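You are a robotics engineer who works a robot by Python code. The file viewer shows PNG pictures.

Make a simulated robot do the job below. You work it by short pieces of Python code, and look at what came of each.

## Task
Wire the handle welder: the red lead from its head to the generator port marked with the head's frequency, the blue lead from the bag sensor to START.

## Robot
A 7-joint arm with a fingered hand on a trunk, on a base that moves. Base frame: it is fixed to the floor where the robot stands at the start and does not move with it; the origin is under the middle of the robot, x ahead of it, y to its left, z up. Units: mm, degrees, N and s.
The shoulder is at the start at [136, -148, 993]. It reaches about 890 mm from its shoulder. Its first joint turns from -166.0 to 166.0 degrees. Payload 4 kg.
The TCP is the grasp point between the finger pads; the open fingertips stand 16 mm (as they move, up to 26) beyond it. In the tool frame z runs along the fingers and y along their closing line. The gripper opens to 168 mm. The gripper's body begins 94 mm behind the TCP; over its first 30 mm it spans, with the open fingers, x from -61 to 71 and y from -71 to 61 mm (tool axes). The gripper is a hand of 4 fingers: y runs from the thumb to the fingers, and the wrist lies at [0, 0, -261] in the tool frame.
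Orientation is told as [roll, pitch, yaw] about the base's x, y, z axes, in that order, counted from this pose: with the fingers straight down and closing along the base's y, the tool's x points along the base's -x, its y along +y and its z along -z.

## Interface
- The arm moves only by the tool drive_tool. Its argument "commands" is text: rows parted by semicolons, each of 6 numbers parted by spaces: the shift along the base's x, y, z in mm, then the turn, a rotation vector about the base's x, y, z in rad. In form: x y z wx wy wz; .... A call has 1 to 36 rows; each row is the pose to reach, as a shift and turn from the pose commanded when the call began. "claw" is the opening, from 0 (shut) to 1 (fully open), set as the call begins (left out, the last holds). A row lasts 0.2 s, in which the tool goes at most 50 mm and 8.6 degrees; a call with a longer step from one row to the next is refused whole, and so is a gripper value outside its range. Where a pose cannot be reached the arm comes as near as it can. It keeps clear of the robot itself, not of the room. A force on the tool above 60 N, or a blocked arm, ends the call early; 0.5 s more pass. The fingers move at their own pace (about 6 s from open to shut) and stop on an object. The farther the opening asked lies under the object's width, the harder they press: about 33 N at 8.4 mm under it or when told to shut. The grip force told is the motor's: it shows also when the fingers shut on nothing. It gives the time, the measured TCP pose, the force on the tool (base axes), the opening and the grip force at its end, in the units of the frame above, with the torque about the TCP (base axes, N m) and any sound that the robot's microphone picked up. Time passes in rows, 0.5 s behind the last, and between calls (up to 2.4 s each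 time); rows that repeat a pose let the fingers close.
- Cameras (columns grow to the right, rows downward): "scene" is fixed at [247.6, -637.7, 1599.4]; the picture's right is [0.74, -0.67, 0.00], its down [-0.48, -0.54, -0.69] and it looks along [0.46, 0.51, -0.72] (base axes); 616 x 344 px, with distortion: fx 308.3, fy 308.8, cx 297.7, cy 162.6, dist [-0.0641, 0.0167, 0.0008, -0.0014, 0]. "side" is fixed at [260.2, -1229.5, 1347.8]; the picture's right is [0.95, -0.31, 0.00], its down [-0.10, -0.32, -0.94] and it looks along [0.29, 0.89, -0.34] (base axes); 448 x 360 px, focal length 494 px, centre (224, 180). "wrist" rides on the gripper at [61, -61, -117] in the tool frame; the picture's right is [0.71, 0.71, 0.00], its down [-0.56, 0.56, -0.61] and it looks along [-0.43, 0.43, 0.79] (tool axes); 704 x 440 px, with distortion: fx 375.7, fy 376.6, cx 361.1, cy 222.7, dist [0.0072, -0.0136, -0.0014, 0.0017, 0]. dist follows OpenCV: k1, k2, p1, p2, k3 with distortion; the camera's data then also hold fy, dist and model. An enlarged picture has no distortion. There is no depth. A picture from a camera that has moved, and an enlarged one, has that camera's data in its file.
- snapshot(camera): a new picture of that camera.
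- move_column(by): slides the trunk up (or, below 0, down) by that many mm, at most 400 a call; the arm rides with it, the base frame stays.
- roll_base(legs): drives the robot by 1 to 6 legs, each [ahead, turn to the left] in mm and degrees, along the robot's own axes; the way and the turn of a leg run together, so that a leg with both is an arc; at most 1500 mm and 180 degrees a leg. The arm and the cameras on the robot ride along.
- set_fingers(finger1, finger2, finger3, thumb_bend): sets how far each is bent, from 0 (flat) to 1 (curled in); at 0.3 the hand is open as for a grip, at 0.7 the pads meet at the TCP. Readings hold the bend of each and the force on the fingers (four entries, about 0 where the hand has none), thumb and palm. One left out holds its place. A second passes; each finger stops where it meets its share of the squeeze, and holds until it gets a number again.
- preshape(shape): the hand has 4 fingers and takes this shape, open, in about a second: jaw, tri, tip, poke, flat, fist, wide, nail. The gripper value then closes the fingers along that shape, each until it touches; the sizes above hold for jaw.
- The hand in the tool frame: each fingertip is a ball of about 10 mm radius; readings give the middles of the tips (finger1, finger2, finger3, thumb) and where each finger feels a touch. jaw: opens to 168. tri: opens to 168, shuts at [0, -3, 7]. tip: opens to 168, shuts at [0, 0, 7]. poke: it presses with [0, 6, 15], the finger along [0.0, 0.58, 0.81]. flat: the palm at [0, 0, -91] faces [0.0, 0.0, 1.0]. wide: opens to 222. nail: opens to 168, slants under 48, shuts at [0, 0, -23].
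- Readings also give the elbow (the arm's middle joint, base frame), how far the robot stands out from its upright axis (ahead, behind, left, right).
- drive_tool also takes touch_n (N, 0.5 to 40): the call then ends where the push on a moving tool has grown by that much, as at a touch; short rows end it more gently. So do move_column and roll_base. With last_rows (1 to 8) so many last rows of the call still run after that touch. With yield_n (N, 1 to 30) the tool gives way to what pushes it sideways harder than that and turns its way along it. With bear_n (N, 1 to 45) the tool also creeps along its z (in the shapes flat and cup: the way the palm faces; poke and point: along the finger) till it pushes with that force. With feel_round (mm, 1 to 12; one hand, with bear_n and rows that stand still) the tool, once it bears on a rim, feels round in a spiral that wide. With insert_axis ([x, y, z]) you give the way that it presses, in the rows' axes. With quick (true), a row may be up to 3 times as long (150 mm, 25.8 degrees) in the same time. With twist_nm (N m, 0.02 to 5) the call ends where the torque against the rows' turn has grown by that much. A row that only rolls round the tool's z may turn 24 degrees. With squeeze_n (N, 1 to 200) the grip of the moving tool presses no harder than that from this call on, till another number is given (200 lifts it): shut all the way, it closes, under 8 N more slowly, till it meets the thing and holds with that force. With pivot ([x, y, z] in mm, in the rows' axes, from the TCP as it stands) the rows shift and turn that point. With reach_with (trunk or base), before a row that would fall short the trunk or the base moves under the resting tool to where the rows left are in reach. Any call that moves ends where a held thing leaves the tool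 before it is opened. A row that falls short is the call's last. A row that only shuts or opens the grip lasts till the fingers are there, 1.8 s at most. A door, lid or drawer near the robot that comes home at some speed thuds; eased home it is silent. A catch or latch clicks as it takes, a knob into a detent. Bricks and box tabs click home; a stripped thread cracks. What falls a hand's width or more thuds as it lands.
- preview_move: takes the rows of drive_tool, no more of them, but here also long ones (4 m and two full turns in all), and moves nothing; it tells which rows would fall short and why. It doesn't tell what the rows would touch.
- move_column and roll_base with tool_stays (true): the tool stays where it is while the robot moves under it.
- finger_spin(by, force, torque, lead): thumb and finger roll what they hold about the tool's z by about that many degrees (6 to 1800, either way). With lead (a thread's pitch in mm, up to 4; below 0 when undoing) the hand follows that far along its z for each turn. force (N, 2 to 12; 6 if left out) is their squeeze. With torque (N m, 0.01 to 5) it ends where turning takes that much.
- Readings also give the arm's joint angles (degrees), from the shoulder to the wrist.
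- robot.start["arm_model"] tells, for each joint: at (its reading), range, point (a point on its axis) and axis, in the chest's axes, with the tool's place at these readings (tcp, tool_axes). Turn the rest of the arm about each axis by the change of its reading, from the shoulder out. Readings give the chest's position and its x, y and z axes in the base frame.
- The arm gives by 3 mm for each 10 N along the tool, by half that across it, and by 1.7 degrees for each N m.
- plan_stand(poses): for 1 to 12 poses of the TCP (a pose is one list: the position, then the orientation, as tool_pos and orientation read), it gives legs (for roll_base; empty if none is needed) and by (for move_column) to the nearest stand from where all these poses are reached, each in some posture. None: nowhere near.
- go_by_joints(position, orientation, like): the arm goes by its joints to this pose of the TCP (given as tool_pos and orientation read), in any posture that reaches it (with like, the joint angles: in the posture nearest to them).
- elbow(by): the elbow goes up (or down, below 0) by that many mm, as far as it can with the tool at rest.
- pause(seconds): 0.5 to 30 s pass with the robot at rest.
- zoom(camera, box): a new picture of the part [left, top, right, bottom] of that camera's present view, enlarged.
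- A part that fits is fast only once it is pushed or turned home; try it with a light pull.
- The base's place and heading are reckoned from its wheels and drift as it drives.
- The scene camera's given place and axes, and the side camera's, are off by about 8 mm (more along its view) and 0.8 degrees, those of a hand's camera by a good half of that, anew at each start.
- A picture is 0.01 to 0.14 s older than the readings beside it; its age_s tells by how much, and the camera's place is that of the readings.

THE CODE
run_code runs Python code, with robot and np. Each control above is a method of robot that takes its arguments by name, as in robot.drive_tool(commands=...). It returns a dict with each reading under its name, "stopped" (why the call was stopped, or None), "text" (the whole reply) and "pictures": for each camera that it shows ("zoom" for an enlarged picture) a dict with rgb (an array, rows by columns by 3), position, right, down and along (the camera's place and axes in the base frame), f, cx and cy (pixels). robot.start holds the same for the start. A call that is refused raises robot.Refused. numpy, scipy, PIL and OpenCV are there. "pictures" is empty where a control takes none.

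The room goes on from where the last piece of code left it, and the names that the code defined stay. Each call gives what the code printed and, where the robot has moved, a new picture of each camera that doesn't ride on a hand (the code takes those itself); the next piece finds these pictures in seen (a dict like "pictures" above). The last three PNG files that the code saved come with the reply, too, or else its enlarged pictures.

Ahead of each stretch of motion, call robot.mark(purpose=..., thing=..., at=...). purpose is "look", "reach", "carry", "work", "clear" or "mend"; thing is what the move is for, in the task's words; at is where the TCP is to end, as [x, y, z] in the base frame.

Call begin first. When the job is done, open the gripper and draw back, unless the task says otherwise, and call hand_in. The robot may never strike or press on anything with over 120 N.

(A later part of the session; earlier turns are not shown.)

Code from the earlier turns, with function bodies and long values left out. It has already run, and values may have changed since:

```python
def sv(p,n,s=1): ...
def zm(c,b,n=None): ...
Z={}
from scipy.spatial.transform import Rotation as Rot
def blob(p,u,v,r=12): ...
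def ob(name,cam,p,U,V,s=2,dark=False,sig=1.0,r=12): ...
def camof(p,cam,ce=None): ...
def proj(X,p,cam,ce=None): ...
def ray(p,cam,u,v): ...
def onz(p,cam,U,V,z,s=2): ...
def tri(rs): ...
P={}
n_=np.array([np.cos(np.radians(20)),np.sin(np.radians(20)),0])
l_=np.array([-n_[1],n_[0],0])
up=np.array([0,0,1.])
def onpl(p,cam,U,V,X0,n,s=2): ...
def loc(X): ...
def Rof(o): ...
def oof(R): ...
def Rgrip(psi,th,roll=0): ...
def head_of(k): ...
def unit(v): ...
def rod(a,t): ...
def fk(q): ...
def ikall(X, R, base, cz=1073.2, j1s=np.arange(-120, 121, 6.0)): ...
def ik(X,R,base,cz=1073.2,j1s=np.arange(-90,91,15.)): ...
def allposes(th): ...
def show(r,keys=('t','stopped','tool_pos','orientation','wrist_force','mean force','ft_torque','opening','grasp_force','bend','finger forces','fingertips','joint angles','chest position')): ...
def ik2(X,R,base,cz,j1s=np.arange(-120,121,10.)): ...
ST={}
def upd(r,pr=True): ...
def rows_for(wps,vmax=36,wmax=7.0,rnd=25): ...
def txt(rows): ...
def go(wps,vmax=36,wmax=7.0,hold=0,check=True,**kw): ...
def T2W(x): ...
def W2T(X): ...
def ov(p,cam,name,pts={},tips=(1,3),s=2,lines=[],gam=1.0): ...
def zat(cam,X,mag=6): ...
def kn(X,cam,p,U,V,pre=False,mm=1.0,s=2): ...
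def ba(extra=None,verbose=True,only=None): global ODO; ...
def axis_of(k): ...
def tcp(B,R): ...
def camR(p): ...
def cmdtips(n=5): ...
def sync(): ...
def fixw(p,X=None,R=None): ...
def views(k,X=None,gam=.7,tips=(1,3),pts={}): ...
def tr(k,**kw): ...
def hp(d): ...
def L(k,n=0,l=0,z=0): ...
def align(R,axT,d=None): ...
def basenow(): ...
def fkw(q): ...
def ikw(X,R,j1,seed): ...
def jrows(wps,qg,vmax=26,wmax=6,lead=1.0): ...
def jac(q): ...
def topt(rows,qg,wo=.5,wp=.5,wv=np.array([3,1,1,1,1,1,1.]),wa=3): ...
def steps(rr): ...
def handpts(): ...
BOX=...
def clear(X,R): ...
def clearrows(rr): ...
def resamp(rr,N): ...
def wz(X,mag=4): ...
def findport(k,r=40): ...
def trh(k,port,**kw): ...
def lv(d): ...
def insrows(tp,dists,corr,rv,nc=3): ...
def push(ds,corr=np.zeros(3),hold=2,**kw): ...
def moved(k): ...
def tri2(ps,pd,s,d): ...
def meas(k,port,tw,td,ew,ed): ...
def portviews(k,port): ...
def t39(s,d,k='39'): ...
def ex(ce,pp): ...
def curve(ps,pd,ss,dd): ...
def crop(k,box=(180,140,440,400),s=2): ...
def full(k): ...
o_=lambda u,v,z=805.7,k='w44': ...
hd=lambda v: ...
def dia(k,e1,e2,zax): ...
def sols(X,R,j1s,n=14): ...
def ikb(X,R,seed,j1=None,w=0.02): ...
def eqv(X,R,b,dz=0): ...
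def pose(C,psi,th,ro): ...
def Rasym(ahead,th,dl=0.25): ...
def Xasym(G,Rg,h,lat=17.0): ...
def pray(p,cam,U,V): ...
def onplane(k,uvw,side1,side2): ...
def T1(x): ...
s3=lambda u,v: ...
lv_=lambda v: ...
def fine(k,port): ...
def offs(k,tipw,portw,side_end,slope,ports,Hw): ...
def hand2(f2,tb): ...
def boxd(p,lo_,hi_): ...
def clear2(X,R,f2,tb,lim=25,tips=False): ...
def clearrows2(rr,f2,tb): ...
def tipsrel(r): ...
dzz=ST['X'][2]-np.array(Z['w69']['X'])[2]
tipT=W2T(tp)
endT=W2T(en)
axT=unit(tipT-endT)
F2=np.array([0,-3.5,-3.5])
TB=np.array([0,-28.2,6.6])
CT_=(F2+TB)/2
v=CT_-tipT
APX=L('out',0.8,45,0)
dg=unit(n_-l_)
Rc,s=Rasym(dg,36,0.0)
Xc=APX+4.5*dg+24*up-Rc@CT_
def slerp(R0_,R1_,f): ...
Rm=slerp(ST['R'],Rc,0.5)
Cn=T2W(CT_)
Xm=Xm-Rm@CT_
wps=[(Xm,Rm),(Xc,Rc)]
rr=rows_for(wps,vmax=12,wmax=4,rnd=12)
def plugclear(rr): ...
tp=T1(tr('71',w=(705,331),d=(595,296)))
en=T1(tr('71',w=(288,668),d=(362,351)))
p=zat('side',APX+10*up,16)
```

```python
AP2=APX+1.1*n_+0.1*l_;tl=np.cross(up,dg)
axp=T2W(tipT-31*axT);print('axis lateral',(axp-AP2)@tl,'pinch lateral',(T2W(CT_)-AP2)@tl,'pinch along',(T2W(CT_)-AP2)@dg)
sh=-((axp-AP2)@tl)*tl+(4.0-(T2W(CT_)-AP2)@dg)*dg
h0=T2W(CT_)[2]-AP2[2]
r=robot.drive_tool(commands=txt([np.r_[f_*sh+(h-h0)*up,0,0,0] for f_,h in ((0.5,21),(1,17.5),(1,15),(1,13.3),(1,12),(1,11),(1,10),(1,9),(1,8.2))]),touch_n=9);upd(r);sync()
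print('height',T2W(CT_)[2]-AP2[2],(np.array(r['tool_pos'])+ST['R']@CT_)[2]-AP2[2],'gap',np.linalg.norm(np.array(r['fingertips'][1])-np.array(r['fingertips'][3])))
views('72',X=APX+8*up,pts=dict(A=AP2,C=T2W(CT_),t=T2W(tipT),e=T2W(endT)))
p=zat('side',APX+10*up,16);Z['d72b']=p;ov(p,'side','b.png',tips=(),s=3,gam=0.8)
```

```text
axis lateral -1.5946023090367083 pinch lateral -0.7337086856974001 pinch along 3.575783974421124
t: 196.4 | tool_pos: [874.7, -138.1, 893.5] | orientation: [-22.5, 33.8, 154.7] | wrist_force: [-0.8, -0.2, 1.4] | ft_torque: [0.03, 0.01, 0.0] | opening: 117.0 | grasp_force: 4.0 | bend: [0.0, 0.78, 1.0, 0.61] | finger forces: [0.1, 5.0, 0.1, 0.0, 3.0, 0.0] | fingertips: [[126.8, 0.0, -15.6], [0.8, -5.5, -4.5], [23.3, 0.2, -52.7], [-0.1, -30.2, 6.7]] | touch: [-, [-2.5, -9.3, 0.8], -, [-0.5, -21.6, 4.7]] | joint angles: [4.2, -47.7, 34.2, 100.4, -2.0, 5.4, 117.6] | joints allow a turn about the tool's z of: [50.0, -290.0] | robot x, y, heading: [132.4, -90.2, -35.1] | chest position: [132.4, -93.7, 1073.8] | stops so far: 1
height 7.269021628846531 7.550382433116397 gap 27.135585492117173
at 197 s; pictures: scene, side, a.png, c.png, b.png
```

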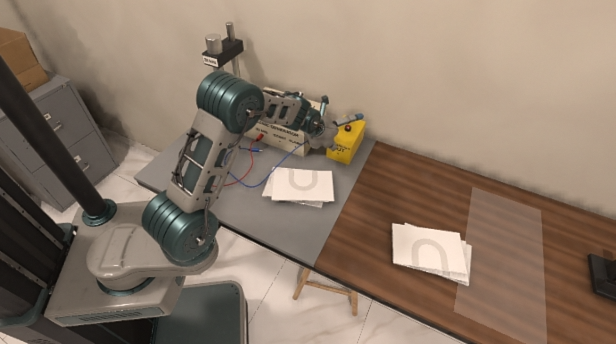

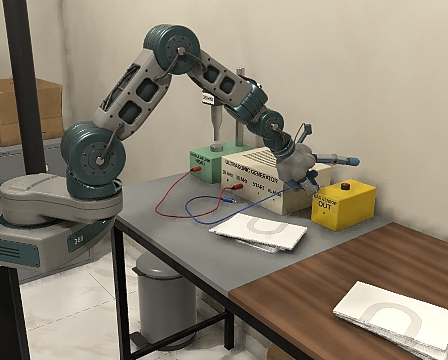

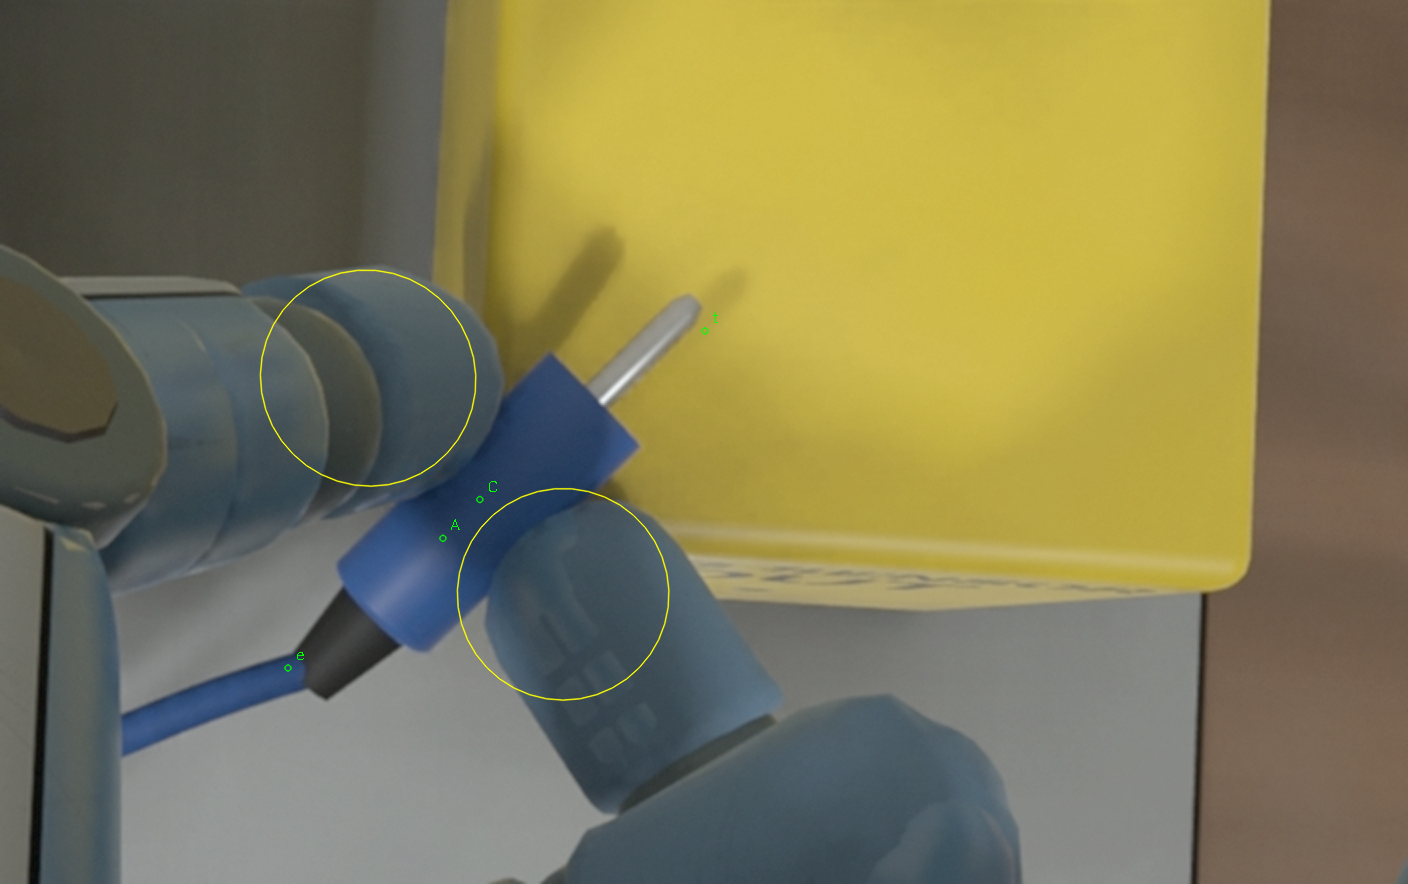

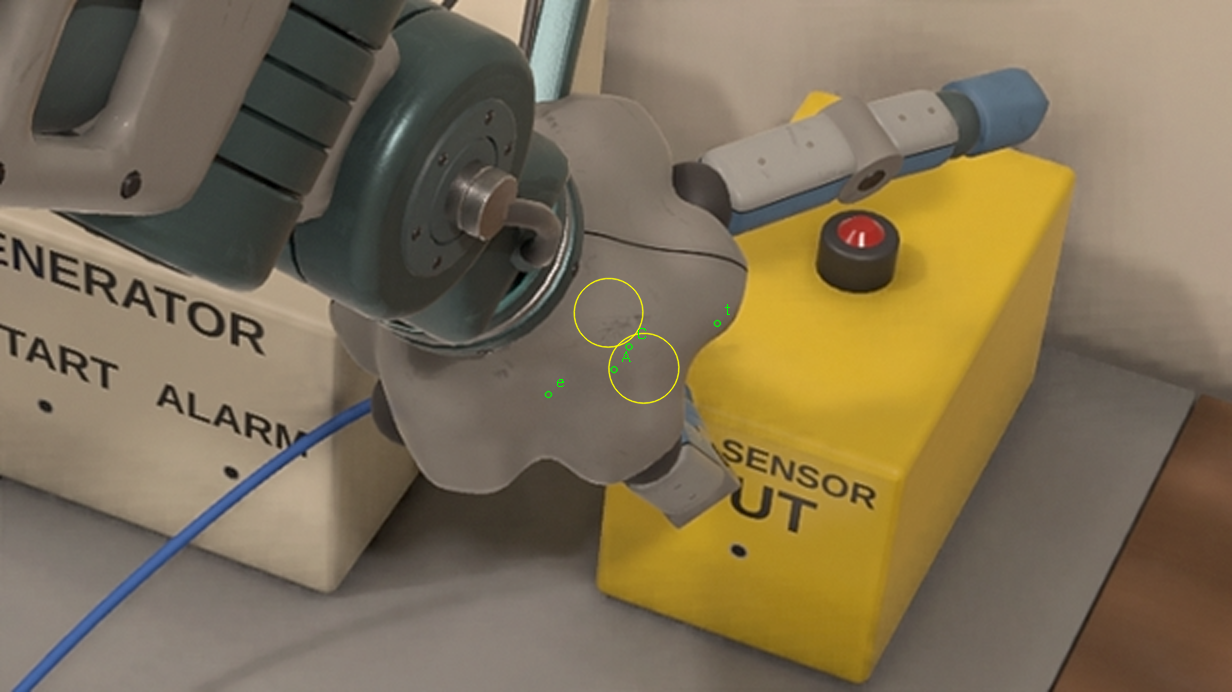

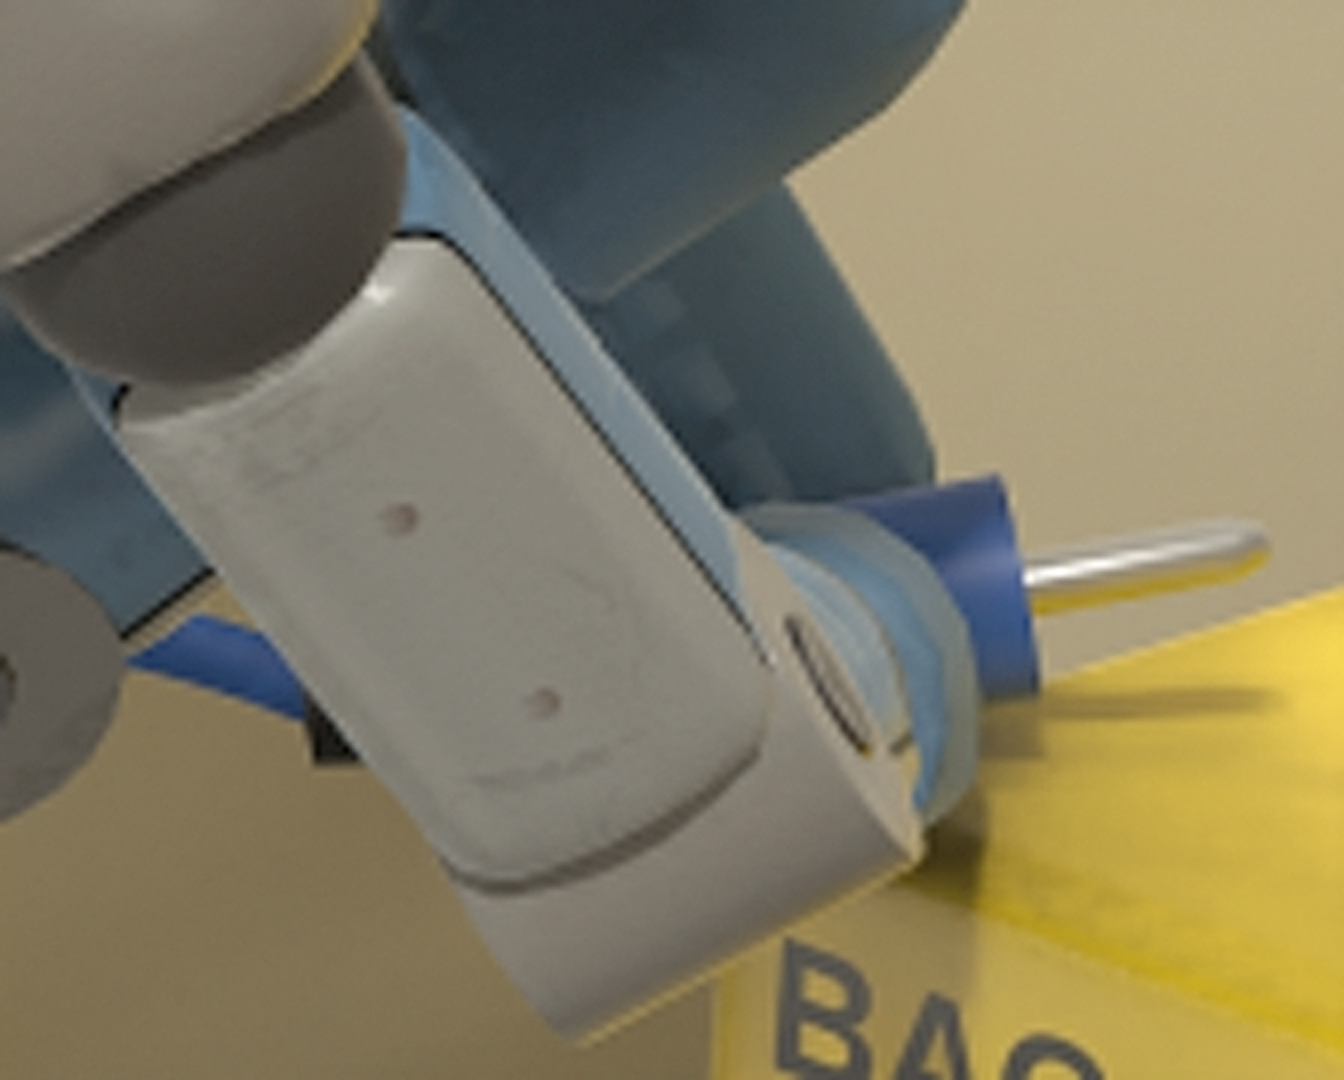

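```python
def inhand(k,wt,we,dt,de):
    keep=Z['d'+k];Z['d'+k]=Z['d'+k+'b']
    tp=T1(tr(k,w=wt,d=s3(*dt)));en=T1(tr(k,w=we,d=s3(*de)));Z['d'+k]=keep
    Rk_=np.array(Z['w'+k]['R']);Xk=np.array(Z['w'+k]['X'])
    tT=Rk_.T@(tp-Xk);eT=Rk_.T@(en-Xk);aT=unit(tT-eT);v=CT_-tT
    dn=unit(np.cross(TB-F2,aT));dn*=np.sign(dn[2])
    print(k,'len %.1f pitch %.1f head %.1f'%(np.linalg.norm(tp-en),np.degrees(np.arcsin(unit(tp-en)[2])),hd(tp-en)),'axT',aT,'behind tip %.1f'%(-v@aT),'out %.1f'%(-v@dn),'skew %.1f'%np.degrees(np.arcsin(unit(TB-F2)@aT)))
    return tT,eT,aT
o71=inhand('71',(705,331),(288,668),(1288,330),(340,555))
o72=inhand('72',(696,300),(313,686),(1270,541),(310,716))
for ro in (-35,-25,-15):
    Ri=align(Rgrip(30,28,ro),o72[2]);Xi=L('out',14)-Ri@o72[0]
    print(ro,clear2(Xi,Ri,F2,TB,40))
    hp_,tag=hand2(F2,TB);W=(Xi+hp_[:,:3]@Ri.T-P['k35'])@np.array([n_,l_,up]).T
    print('   f1-sens',(boxd(W,*BOX['sens'])-hp_[:,3])[tag=='f1'].min())
```

```text
[ 900.72 -138.49  915.39] [0.6, 0.6] tool [ 31.68 -13.14  -0.48] loc [  60.42 -269.27   76.62]
[ 855.51 -114.89  898.84] [0.13, 0.13] tool [-19.87 -20.58 -13.19] loc [  26.01 -231.63   60.07]
71 len 53.6 pitch 18.0 head -27.6 axT [0.96 0.14 0.24] behind tip 25.8 out 6.9 skew -2.2
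[ 902.89 -135.1   901.74] [0.93, 0.93] tool [ 24.52 -12.37  11.79] loc [  63.61 -266.83   62.97]
[ 854.95 -116.43  889.81] [1.48, 1.48] tool [-24.76 -16.17  -6.81] loc [  24.95 -232.89   51.04]
72 len 52.8 pitch 13.1 head -21.3 axT [0.93 0.07 0.35] behind tip 26.7 out 1.4 skew 3.8
-35 {'gen': (-0.2, 'cam'), 'sens': (-8.5, 'f1'), 'lamp': (8.7, 'f1'), 'stack': (39.7, 'f3'), 'low': (38.5, 'th'), 'table': (23.6, 'th')}
   f1-sens -8.48033206734658
-25 {'gen': (21.2, 'cam'), 'sens': (-4.2, 'f1'), 'lamp': (-1.7, 'f1'), 'table': (28.0, 'th')}
   f1-sens -4.201624558716389
-15 {'sens': (-1.7, 'f1'), 'lamp': (-12.7, 'f1'), 'stack': (39.9, 'f3'), 'table': (32.4, 'th')}
   f1-sens -1.7161792594622511
at 197 s; pictures: none, as the robot has not moved
```

```python
tipT,endT,axT=o72
Rp,s=Rasym(dg,50,0.3);print(s,np.degrees(np.arcsin((Rp@axT)[2])))
pos=lambda al,h,R:AP2+al*dg+h*up-R@CT_
Rh=slerp(ST['R'],Rp,0.3)
wps=[(pos(5,14,Rh),Rh),(pos(20,19,Rp),Rp),(pos(21,16,Rp),Rp)]
rr=rows_for(wps,vmax=5,wmax=3,rnd=3);print(len(rr),clearrows2(rr[1:],F2,TB),clear2(pos(21,11,Rp),Rp,F2,TB,40))
for w in rr:
    w=np.array(w);X=ST['X']+w[:3];R=Rot.from_rotvec(w[3:]).as_matrix()@ST['R'];ax=R@axT
    re_=X+R@(tipT-43.5*axT);dn=unit(-up+ax[2]*ax);re_=re_+6.5*dn
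    print(round((re_-AP2)@dg,1),round(re_[2]-AP2[2],1),end=' | ')
```

```text
[-8.14 15.4 ] 26.866171317596145
8 {'sens': (2.6, 'tip')} {'gen': (33.5, 'th'), 'sens': (0.9, 'tip'), 'lamp': (31.2, 'tip')}
-9.9 -3.1 | -9.1 -0.4 | -6.0 1.9 | -1.0 2.7 | 4.0 3.6 | 8.3 4.3 | 9.4 2.3 | 9.7 1.4 |
at 197 s; pictures: none, as the robot has not moved
```

```python
wps=[(pos(5,15,Rh),Rh),(pos(18,19.5,Rp),Rp),(pos(19.5,16,Rp),Rp)]
rr=[np.array(w) for w in rows_for(wps,vmax=5,wmax=3,rnd=3)]
rr+=[rr[-1]+np.r_[-d*up,0,0,0] for d in (1.4,2.6,3.7,4.6)]
r=robot.drive_tool(commands=txt(rr),touch_n=6);upd(r);sync()
print('height',T2W(CT_)[2]-AP2[2],(np.array(r['tool_pos'])+ST['R']@CT_)[2]-AP2[2],'gap',np.linalg.norm(np.array(r['fingertips'][1])-np.array(r['fingertips'][3])))
views('73',X=APX+8*up+15*dg,tips=(),pts=dict(A=AP2,C=T2W(CT_),t=T2W(tipT),e=T2W(endT)))
p=zat('side',APX+12*up+17*dg,16);Z['d73b']=p;ov(p,'side','b.png',tips=(),s=3,gam=0.8)
```

```text
t: 199.9 | tool_pos: [890.1, -145.2, 900.6] | orientation: [-23.2, 47.8, 154.4] | wrist_force: [0.4, -0.5, 2.2] | ft_torque: [0.02, 0.03, -0.01] | opening: 117.1 | grasp_force: 6.2 | bend: [0.0, 0.78, 1.0, 0.61] | finger forces: [0.0, 5.7, 0.0, 0.0, 5.5, 0.0] | fingertips: [[126.8, 0.0, -15.6], [0.6, -5.5, -5.6], [23.3, 0.2, -52.7], [-0.1, -30.2, 6.7]] | touch: [-, [-0.3, -11.7, -1.7], -, [-0.2, -23.6, 5.3]] | joint angles: [5.1, -52.4, 35.7, 106.7, 6.1, -13.9, 115.8] | joints allow a turn about the tool's z of: [60.0, -290.0] | robot x, y, heading: [132.4, -90.2, -35.1] | chest position: [132.5, -93.7, 1073.8] | stops so far: 1
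height 11.775094601547153 14.037236128745235 gap 27.60199268168876
at 200 s; pictures: scene, side, a.png, c.png, b.png
```

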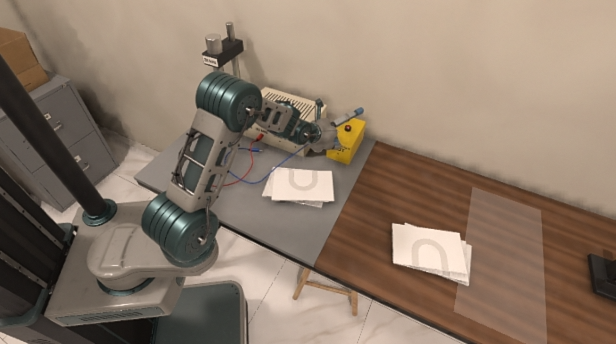

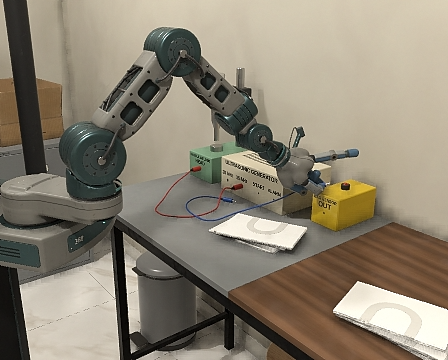

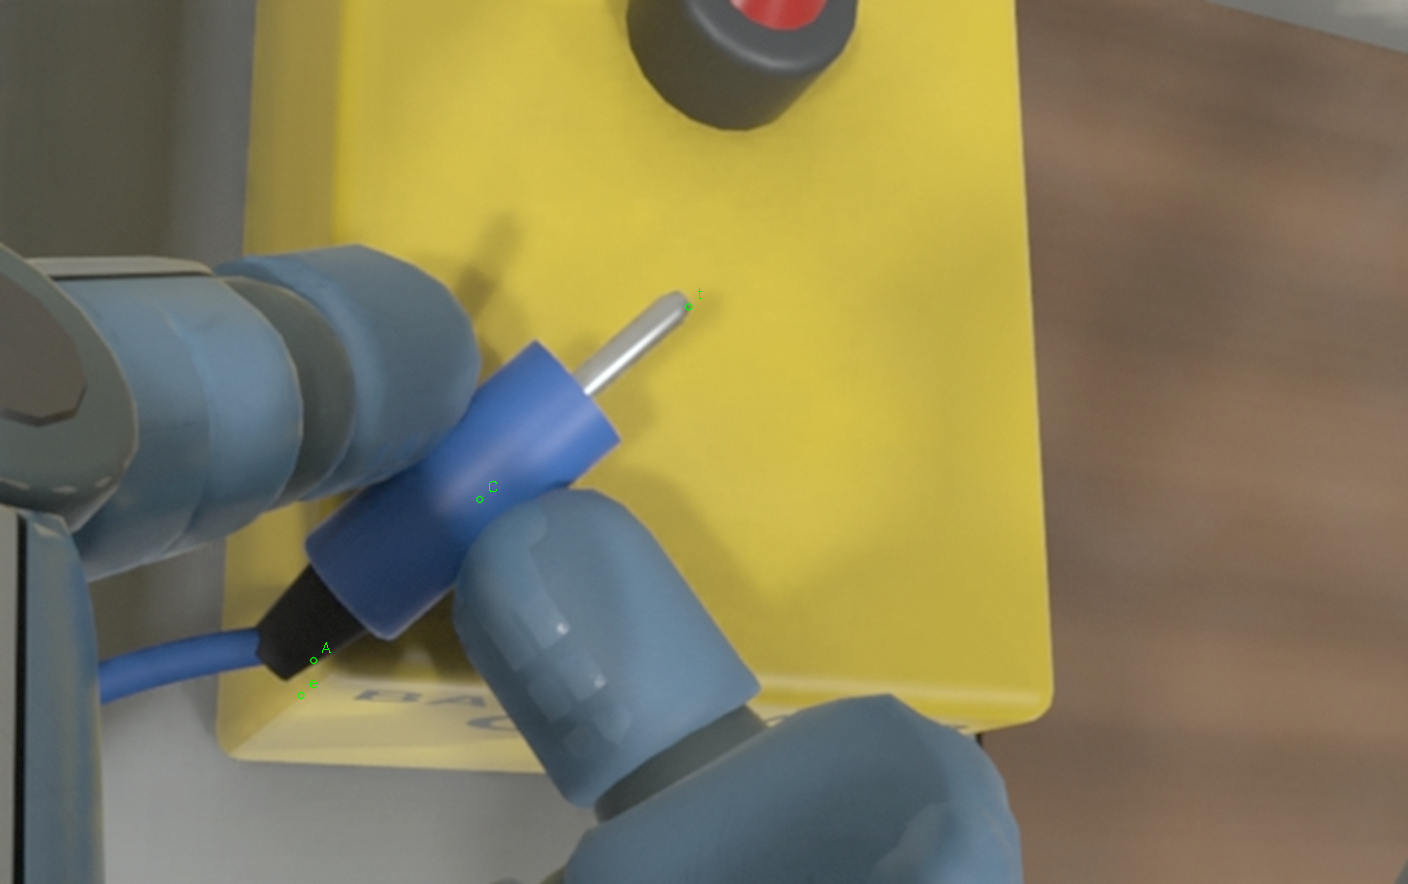

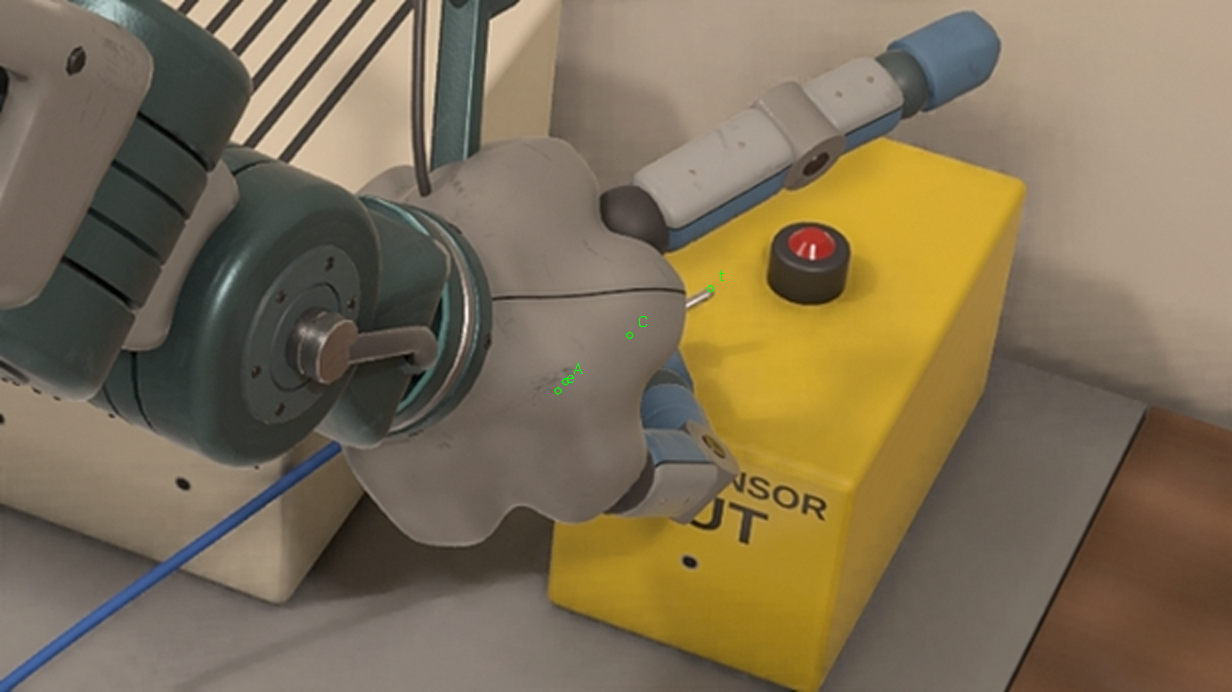

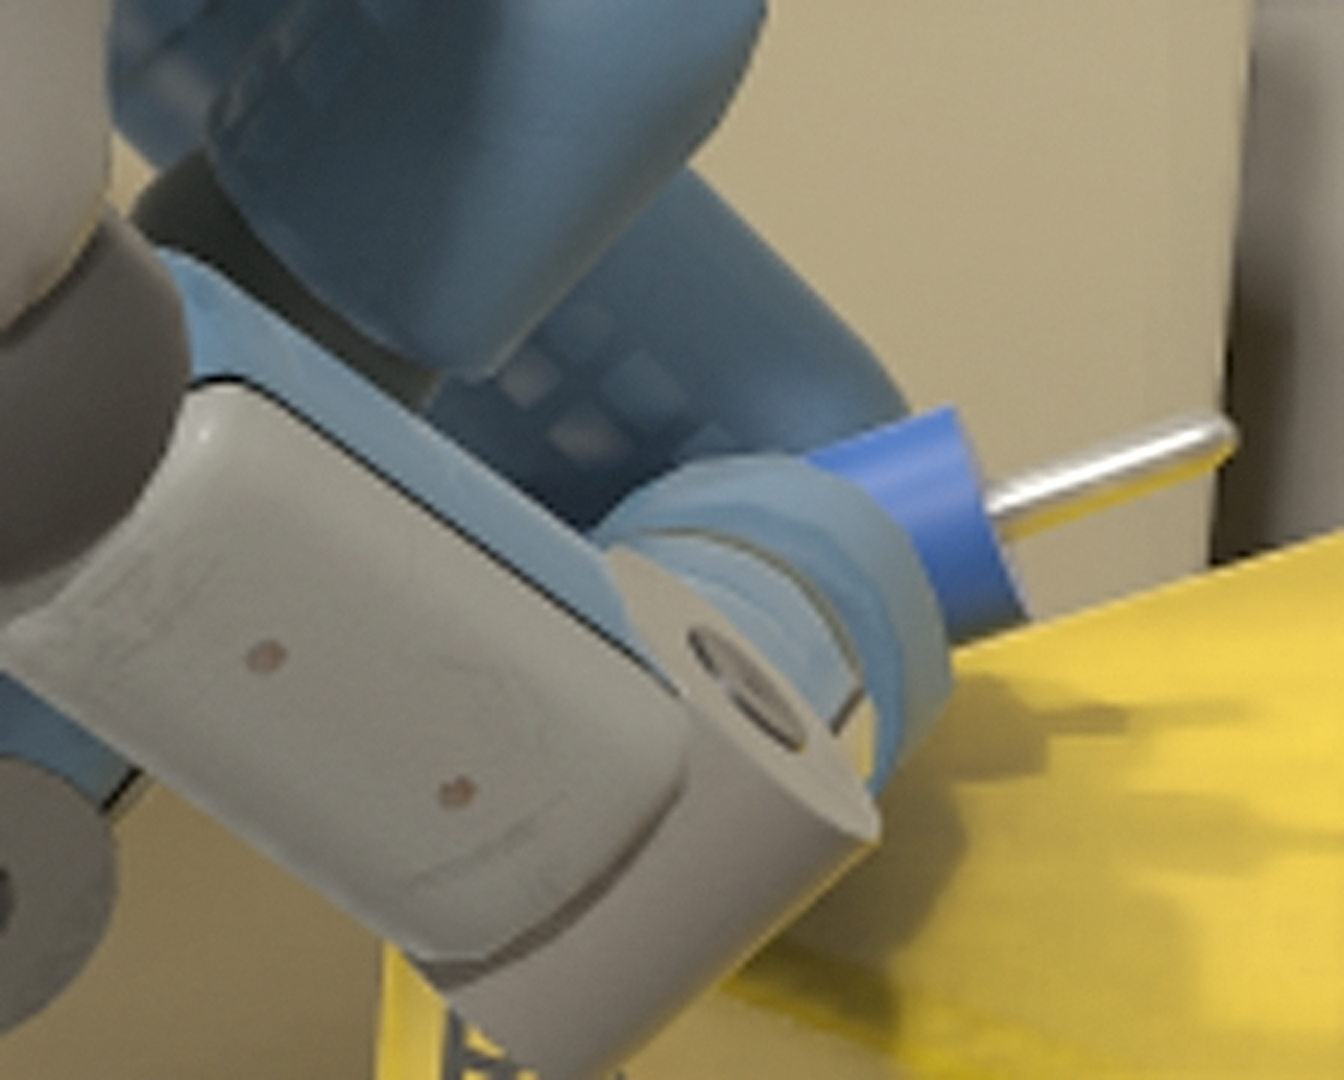

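```python
Rp2,s=Rasym(dg,56,0.3)
Cc=T2W(CT_)
r=go([(Cc-1.6*up+1.2*dg-Rp2@CT_,Rp2)],vmax=1,wmax=1.6,touch_n=6);sync()
print('height',T2W(CT_)[2]-AP2[2],(np.array(r['tool_pos'])+ST['R']@CT_)[2]-AP2[2],'gap',np.linalg.norm(np.array(r['fingertips'][1])-np.array(r['fingertips'][3])))
views('74',X=APX+8*up+15*dg,tips=(),pts=dict(A=AP2,C=T2W(CT_),t=T2W(tipT),e=T2W(endT)))
p=zat('side',APX+12*up+17*dg,16);Z['d74b']=p;ov(p,'side','b.png',tips=(),s=3,gam=0.8)
```

```text
t: 201.5 | tool_pos: [889.8, -145.4, 898.1] | orientation: [-22.9, 53.4, 154.3] | wrist_force: [0.6, -0.6, 1.3] | ft_torque: [0.08, 0.0, -0.01] | opening: 117.0 | grasp_force: 6.4 | bend: [0.0, 0.78, 1.0, 0.61] | finger forces: [0.1, 6.4, 0.1, 0.0, 5.5, 0.0] | fingertips: [[126.8, 0.0, -15.6], [-0.4, -6.8, -5.8], [23.3, 0.2, -52.7], [-0.1, -30.2, 6.7]] | touch: [-, [-1.1, -12.1, -0.3], -, [-0.3, -24.4, 5.7]] | joint angles: [7.0, -57.6, 37.9, 108.3, 12.0, -21.9, 118.0] | joints allow a turn about the tool's z of: [50.0, -290.0] | robot x, y, heading: [132.4, -90.2, -35.1] | chest position: [132.5, -93.6, 1073.4] | stops so far: 1
height 10.411562975134416 11.125973086974795 gap 26.53111381001559
at 202 s; pictures: scene, side, a.png, c.png, b.png
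```

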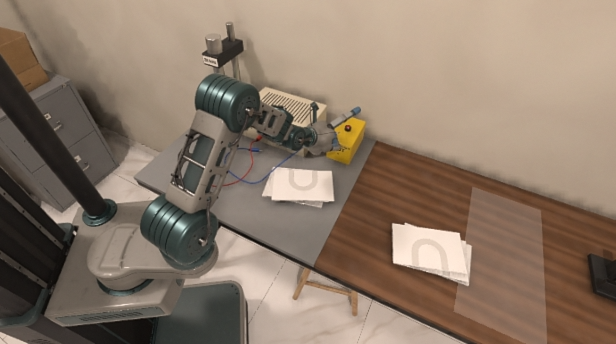

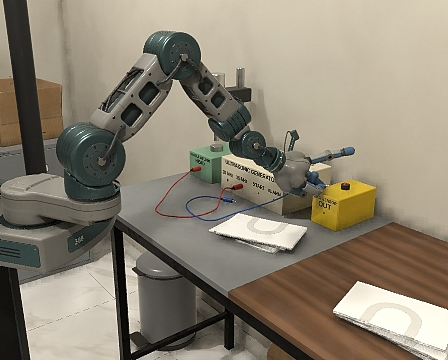

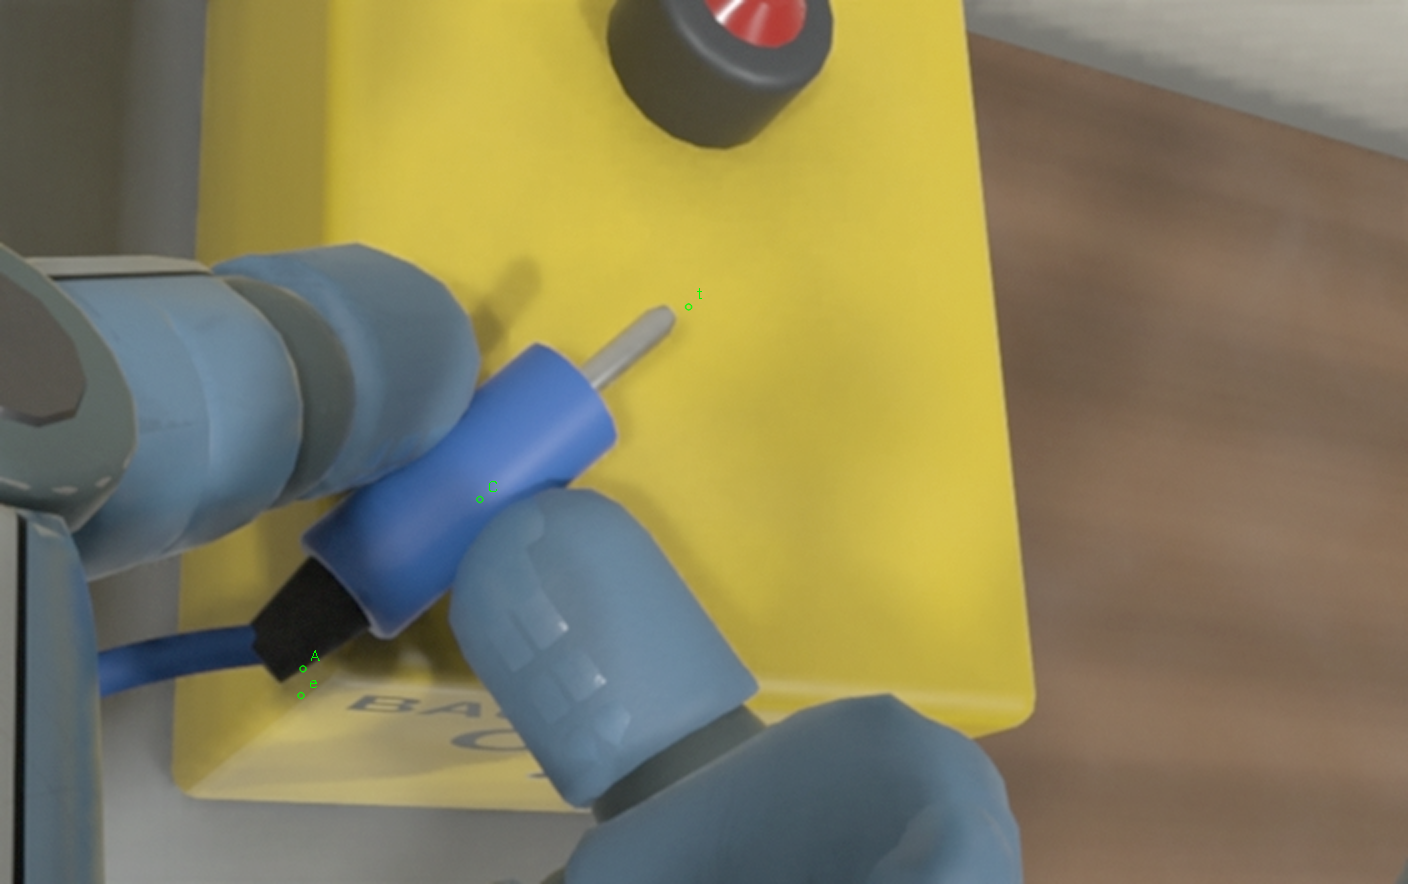

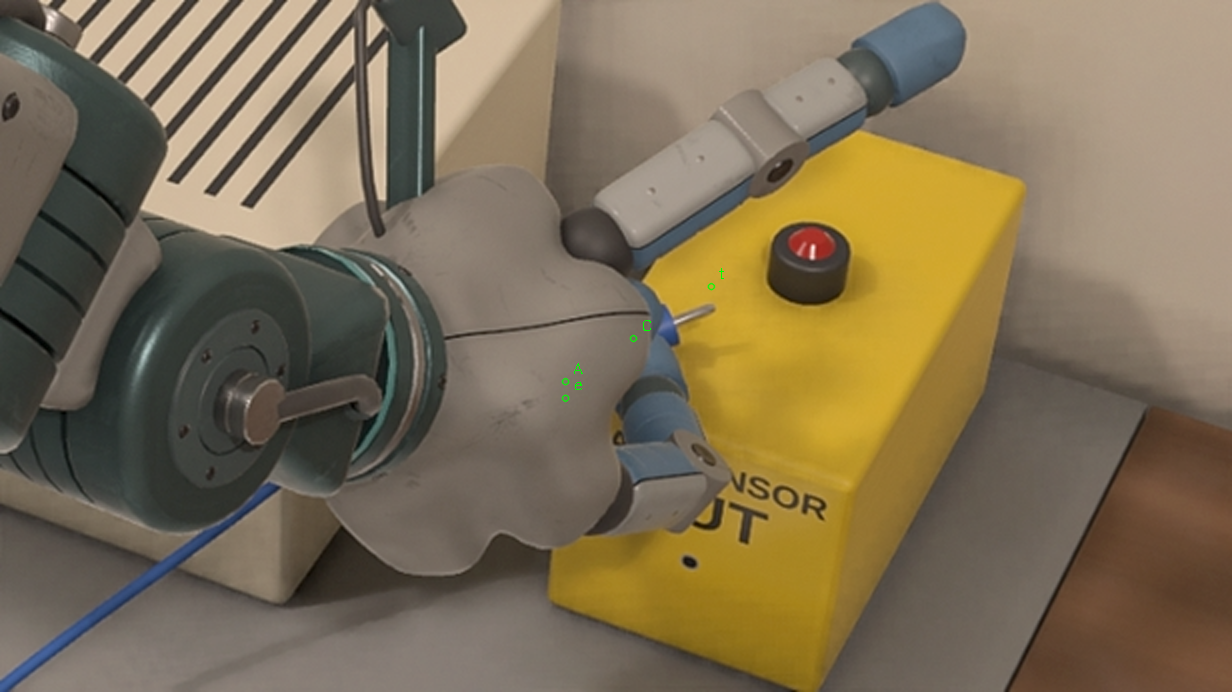

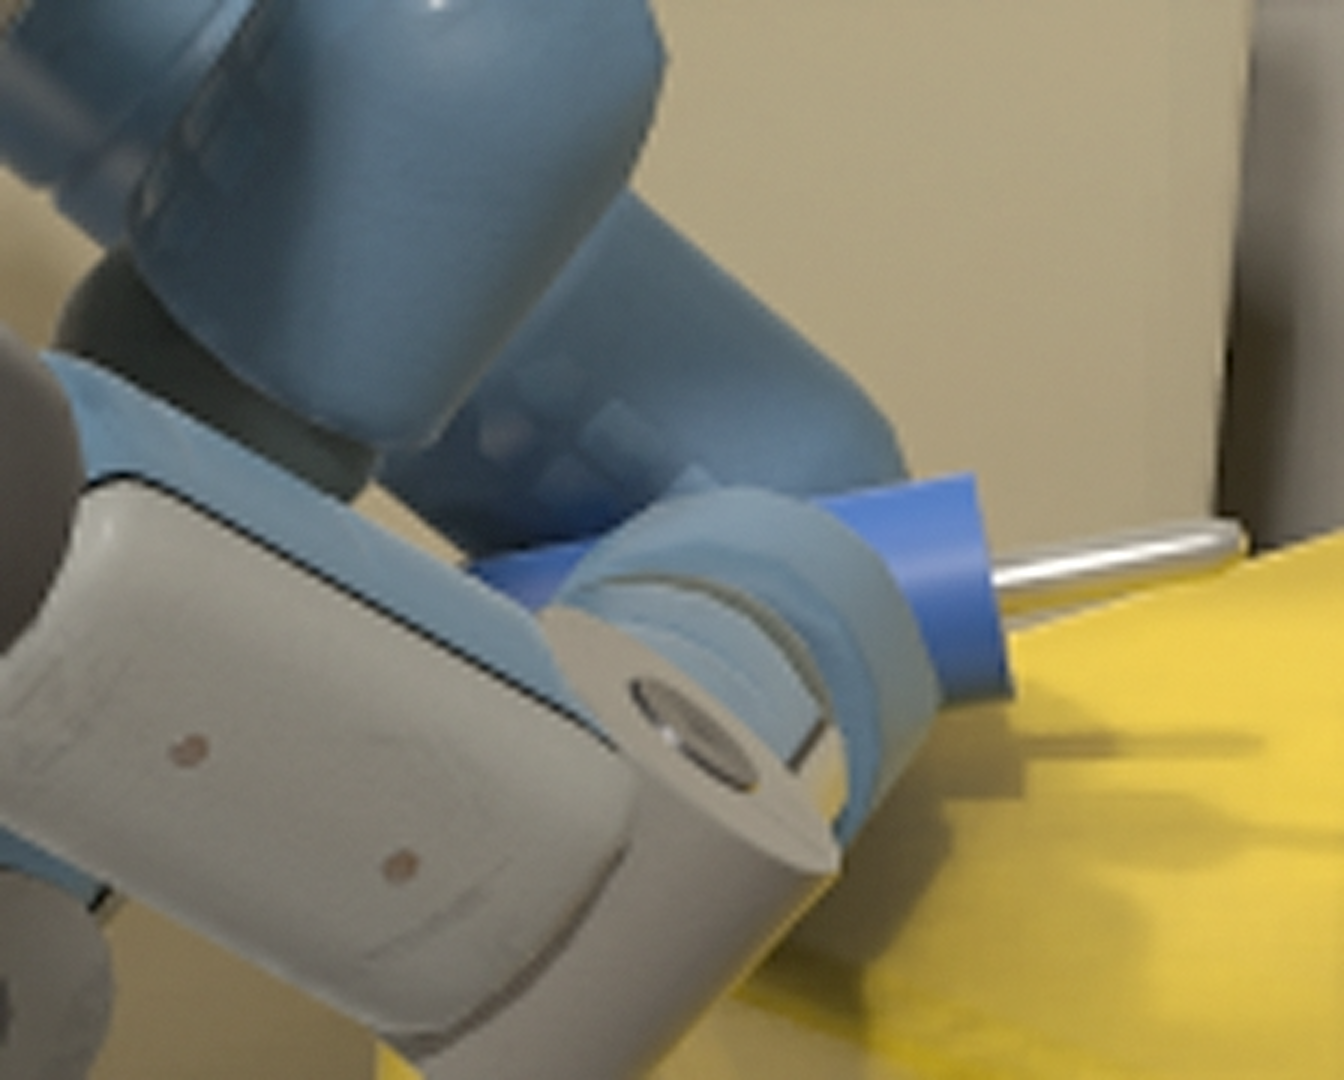

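```python
F2=np.array([0,-5.9,-5.4]);TB=np.array([0,-30.4,6.7]);CT_=(F2+TB)/2
def inhand2(k,wt,we,dt,df):
    keep=Z['d'+k];Z['d'+k]=Z['d'+k+'b']
    tp=onplane(k,wt,s3(*dt),s3(*df));en=onplane(k,we,s3(*dt),s3(*df));Z['d'+k]=keep
    Rk_=np.array(Z['w'+k]['R']);Xk=np.array(Z['w'+k]['X'])
    tT=Rk_.T@(tp-Xk);eT=Rk_.T@(en-Xk);aT=unit(tT-eT);v=CT_-tT
    dn=unit(np.cross(TB-F2,aT));dn*=np.sign(dn[2])
    print(k,'len %.1f pitch %.1f head %.1f'%(np.linalg.norm(tp-en),np.degrees(np.arcsin(unit(tp-en)[2])),hd(tp-en)),'axT',aT,'behind tip %.1f'%(-v@aT),'out %.1f'%(-v@dn),'side %.1f'%(-v@unit(TB-F2)),'skew %.1f'%np.degrees(np.arcsin(unit(TB-F2)@aT)))
    return tT,eT,aT
tipT,endT,axT=inhand2('74',(671,311),(265,667),(1246,541),(993,585.5))
def Rlevel(ahead,pitch=0):
    e=TB-F2;e=unit(e-(e@axT)*axT);A=np.array([axT,e,np.cross(axT,e)]).T
    tl_=np.cross(up,ahead);ah=np.cos(np.radians(pitch))*ahead+np.sin(np.radians(pitch))*up
    return np.array([ah,tl_,np.cross(ah,tl_)]).T@A.T
Rl=Rlevel(dg,1.5);print(oof(Rl))
AP3=AP2.copy();AP3[2]=888.3
pos=lambda al,h,R:AP3+al*dg+h*up-R@CT_
print(lv_(T2W(CT_)-AP3),(T2W(CT_)-AP3)@tl)
Rh=slerp(ST['R'],Rl,0.6)
wps=[(pos(12,15,Rh),Rh),(pos(2,12.5,Rl),Rl)]
rr=[np.array(w) for w in rows_for(wps,vmax=4,wmax=3,rnd=3)]
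rr+=[rr[-1]+np.r_[-d*up,0,0,0] for d in (1.8,3.2,4.4,5.5,6.5)]
r=robot.drive_tool(commands=txt(rr),touch_n=8);upd(r);sync()
print('height',T2W(CT_)[2]-AP3[2],(np.array(r['tool_pos'])+ST['R']@CT_)[2]-AP3[2],'gap',np.linalg.norm(np.array(r['fingertips'][1])-np.array(r['fingertips'][3])))
views('75',X=APX+8*up,tips=(),pts=dict(A=AP3,C=T2W(CT_),t=T2W(tipT),e=T2W(endT)))
p=zat('side',APX+10*up,16);Z['d75b']=p;ov(p,'side','b.png',tips=(),s=3,gam=0.8)
```

```text
74 len 53.7 pitch 13.6 head -25.2 axT [0.77 0.24 0.59] behind tip 29.4 out 3.2 side 1.2 skew 2.6
[-26.37  41.25 152.32]
[ 15.57 -11.82  12.94] 2.647670766796861
t: 204.6 | tool_pos: [872.7, -139.9, 889.6] | orientation: [-26.9, 41.4, 151.8] | wrist_force: [-2.3, 0.0, 3.1] | ft_torque: [0.01, -0.04, 0.02] | opening: 117.1 | grasp_force: 4.5 | bend: [0.0, 0.78, 1.0, 0.61] | finger forces: [0.0, 5.4, 0.0, 0.1, 2.8, 0.0] | fingertips: [[126.8, 0.0, -15.6], [0.5, -4.9, -5.0], [23.3, 0.2, -52.7], [-0.1, -30.2, 6.7]] | touch: [-, [1.1, -9.8, 1.7], -, [-0.2, -22.1, 4.0]] | joint angles: [8.4, -54.1, 35.1, 106.5, 0.8, -9.5, 118.1] | joints allow a turn about the tool's z of: [60.0, -290.0] | robot x, y, heading: [132.4, -90.2, -35.1] | chest position: [132.2, -93.8, 1073.4] | stops so far: 1
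height 5.4439760017560275 7.024863870640729 gap 27.880817778537267
at 206 s; pictures: scene, side, a.png, c.png, b.png
```

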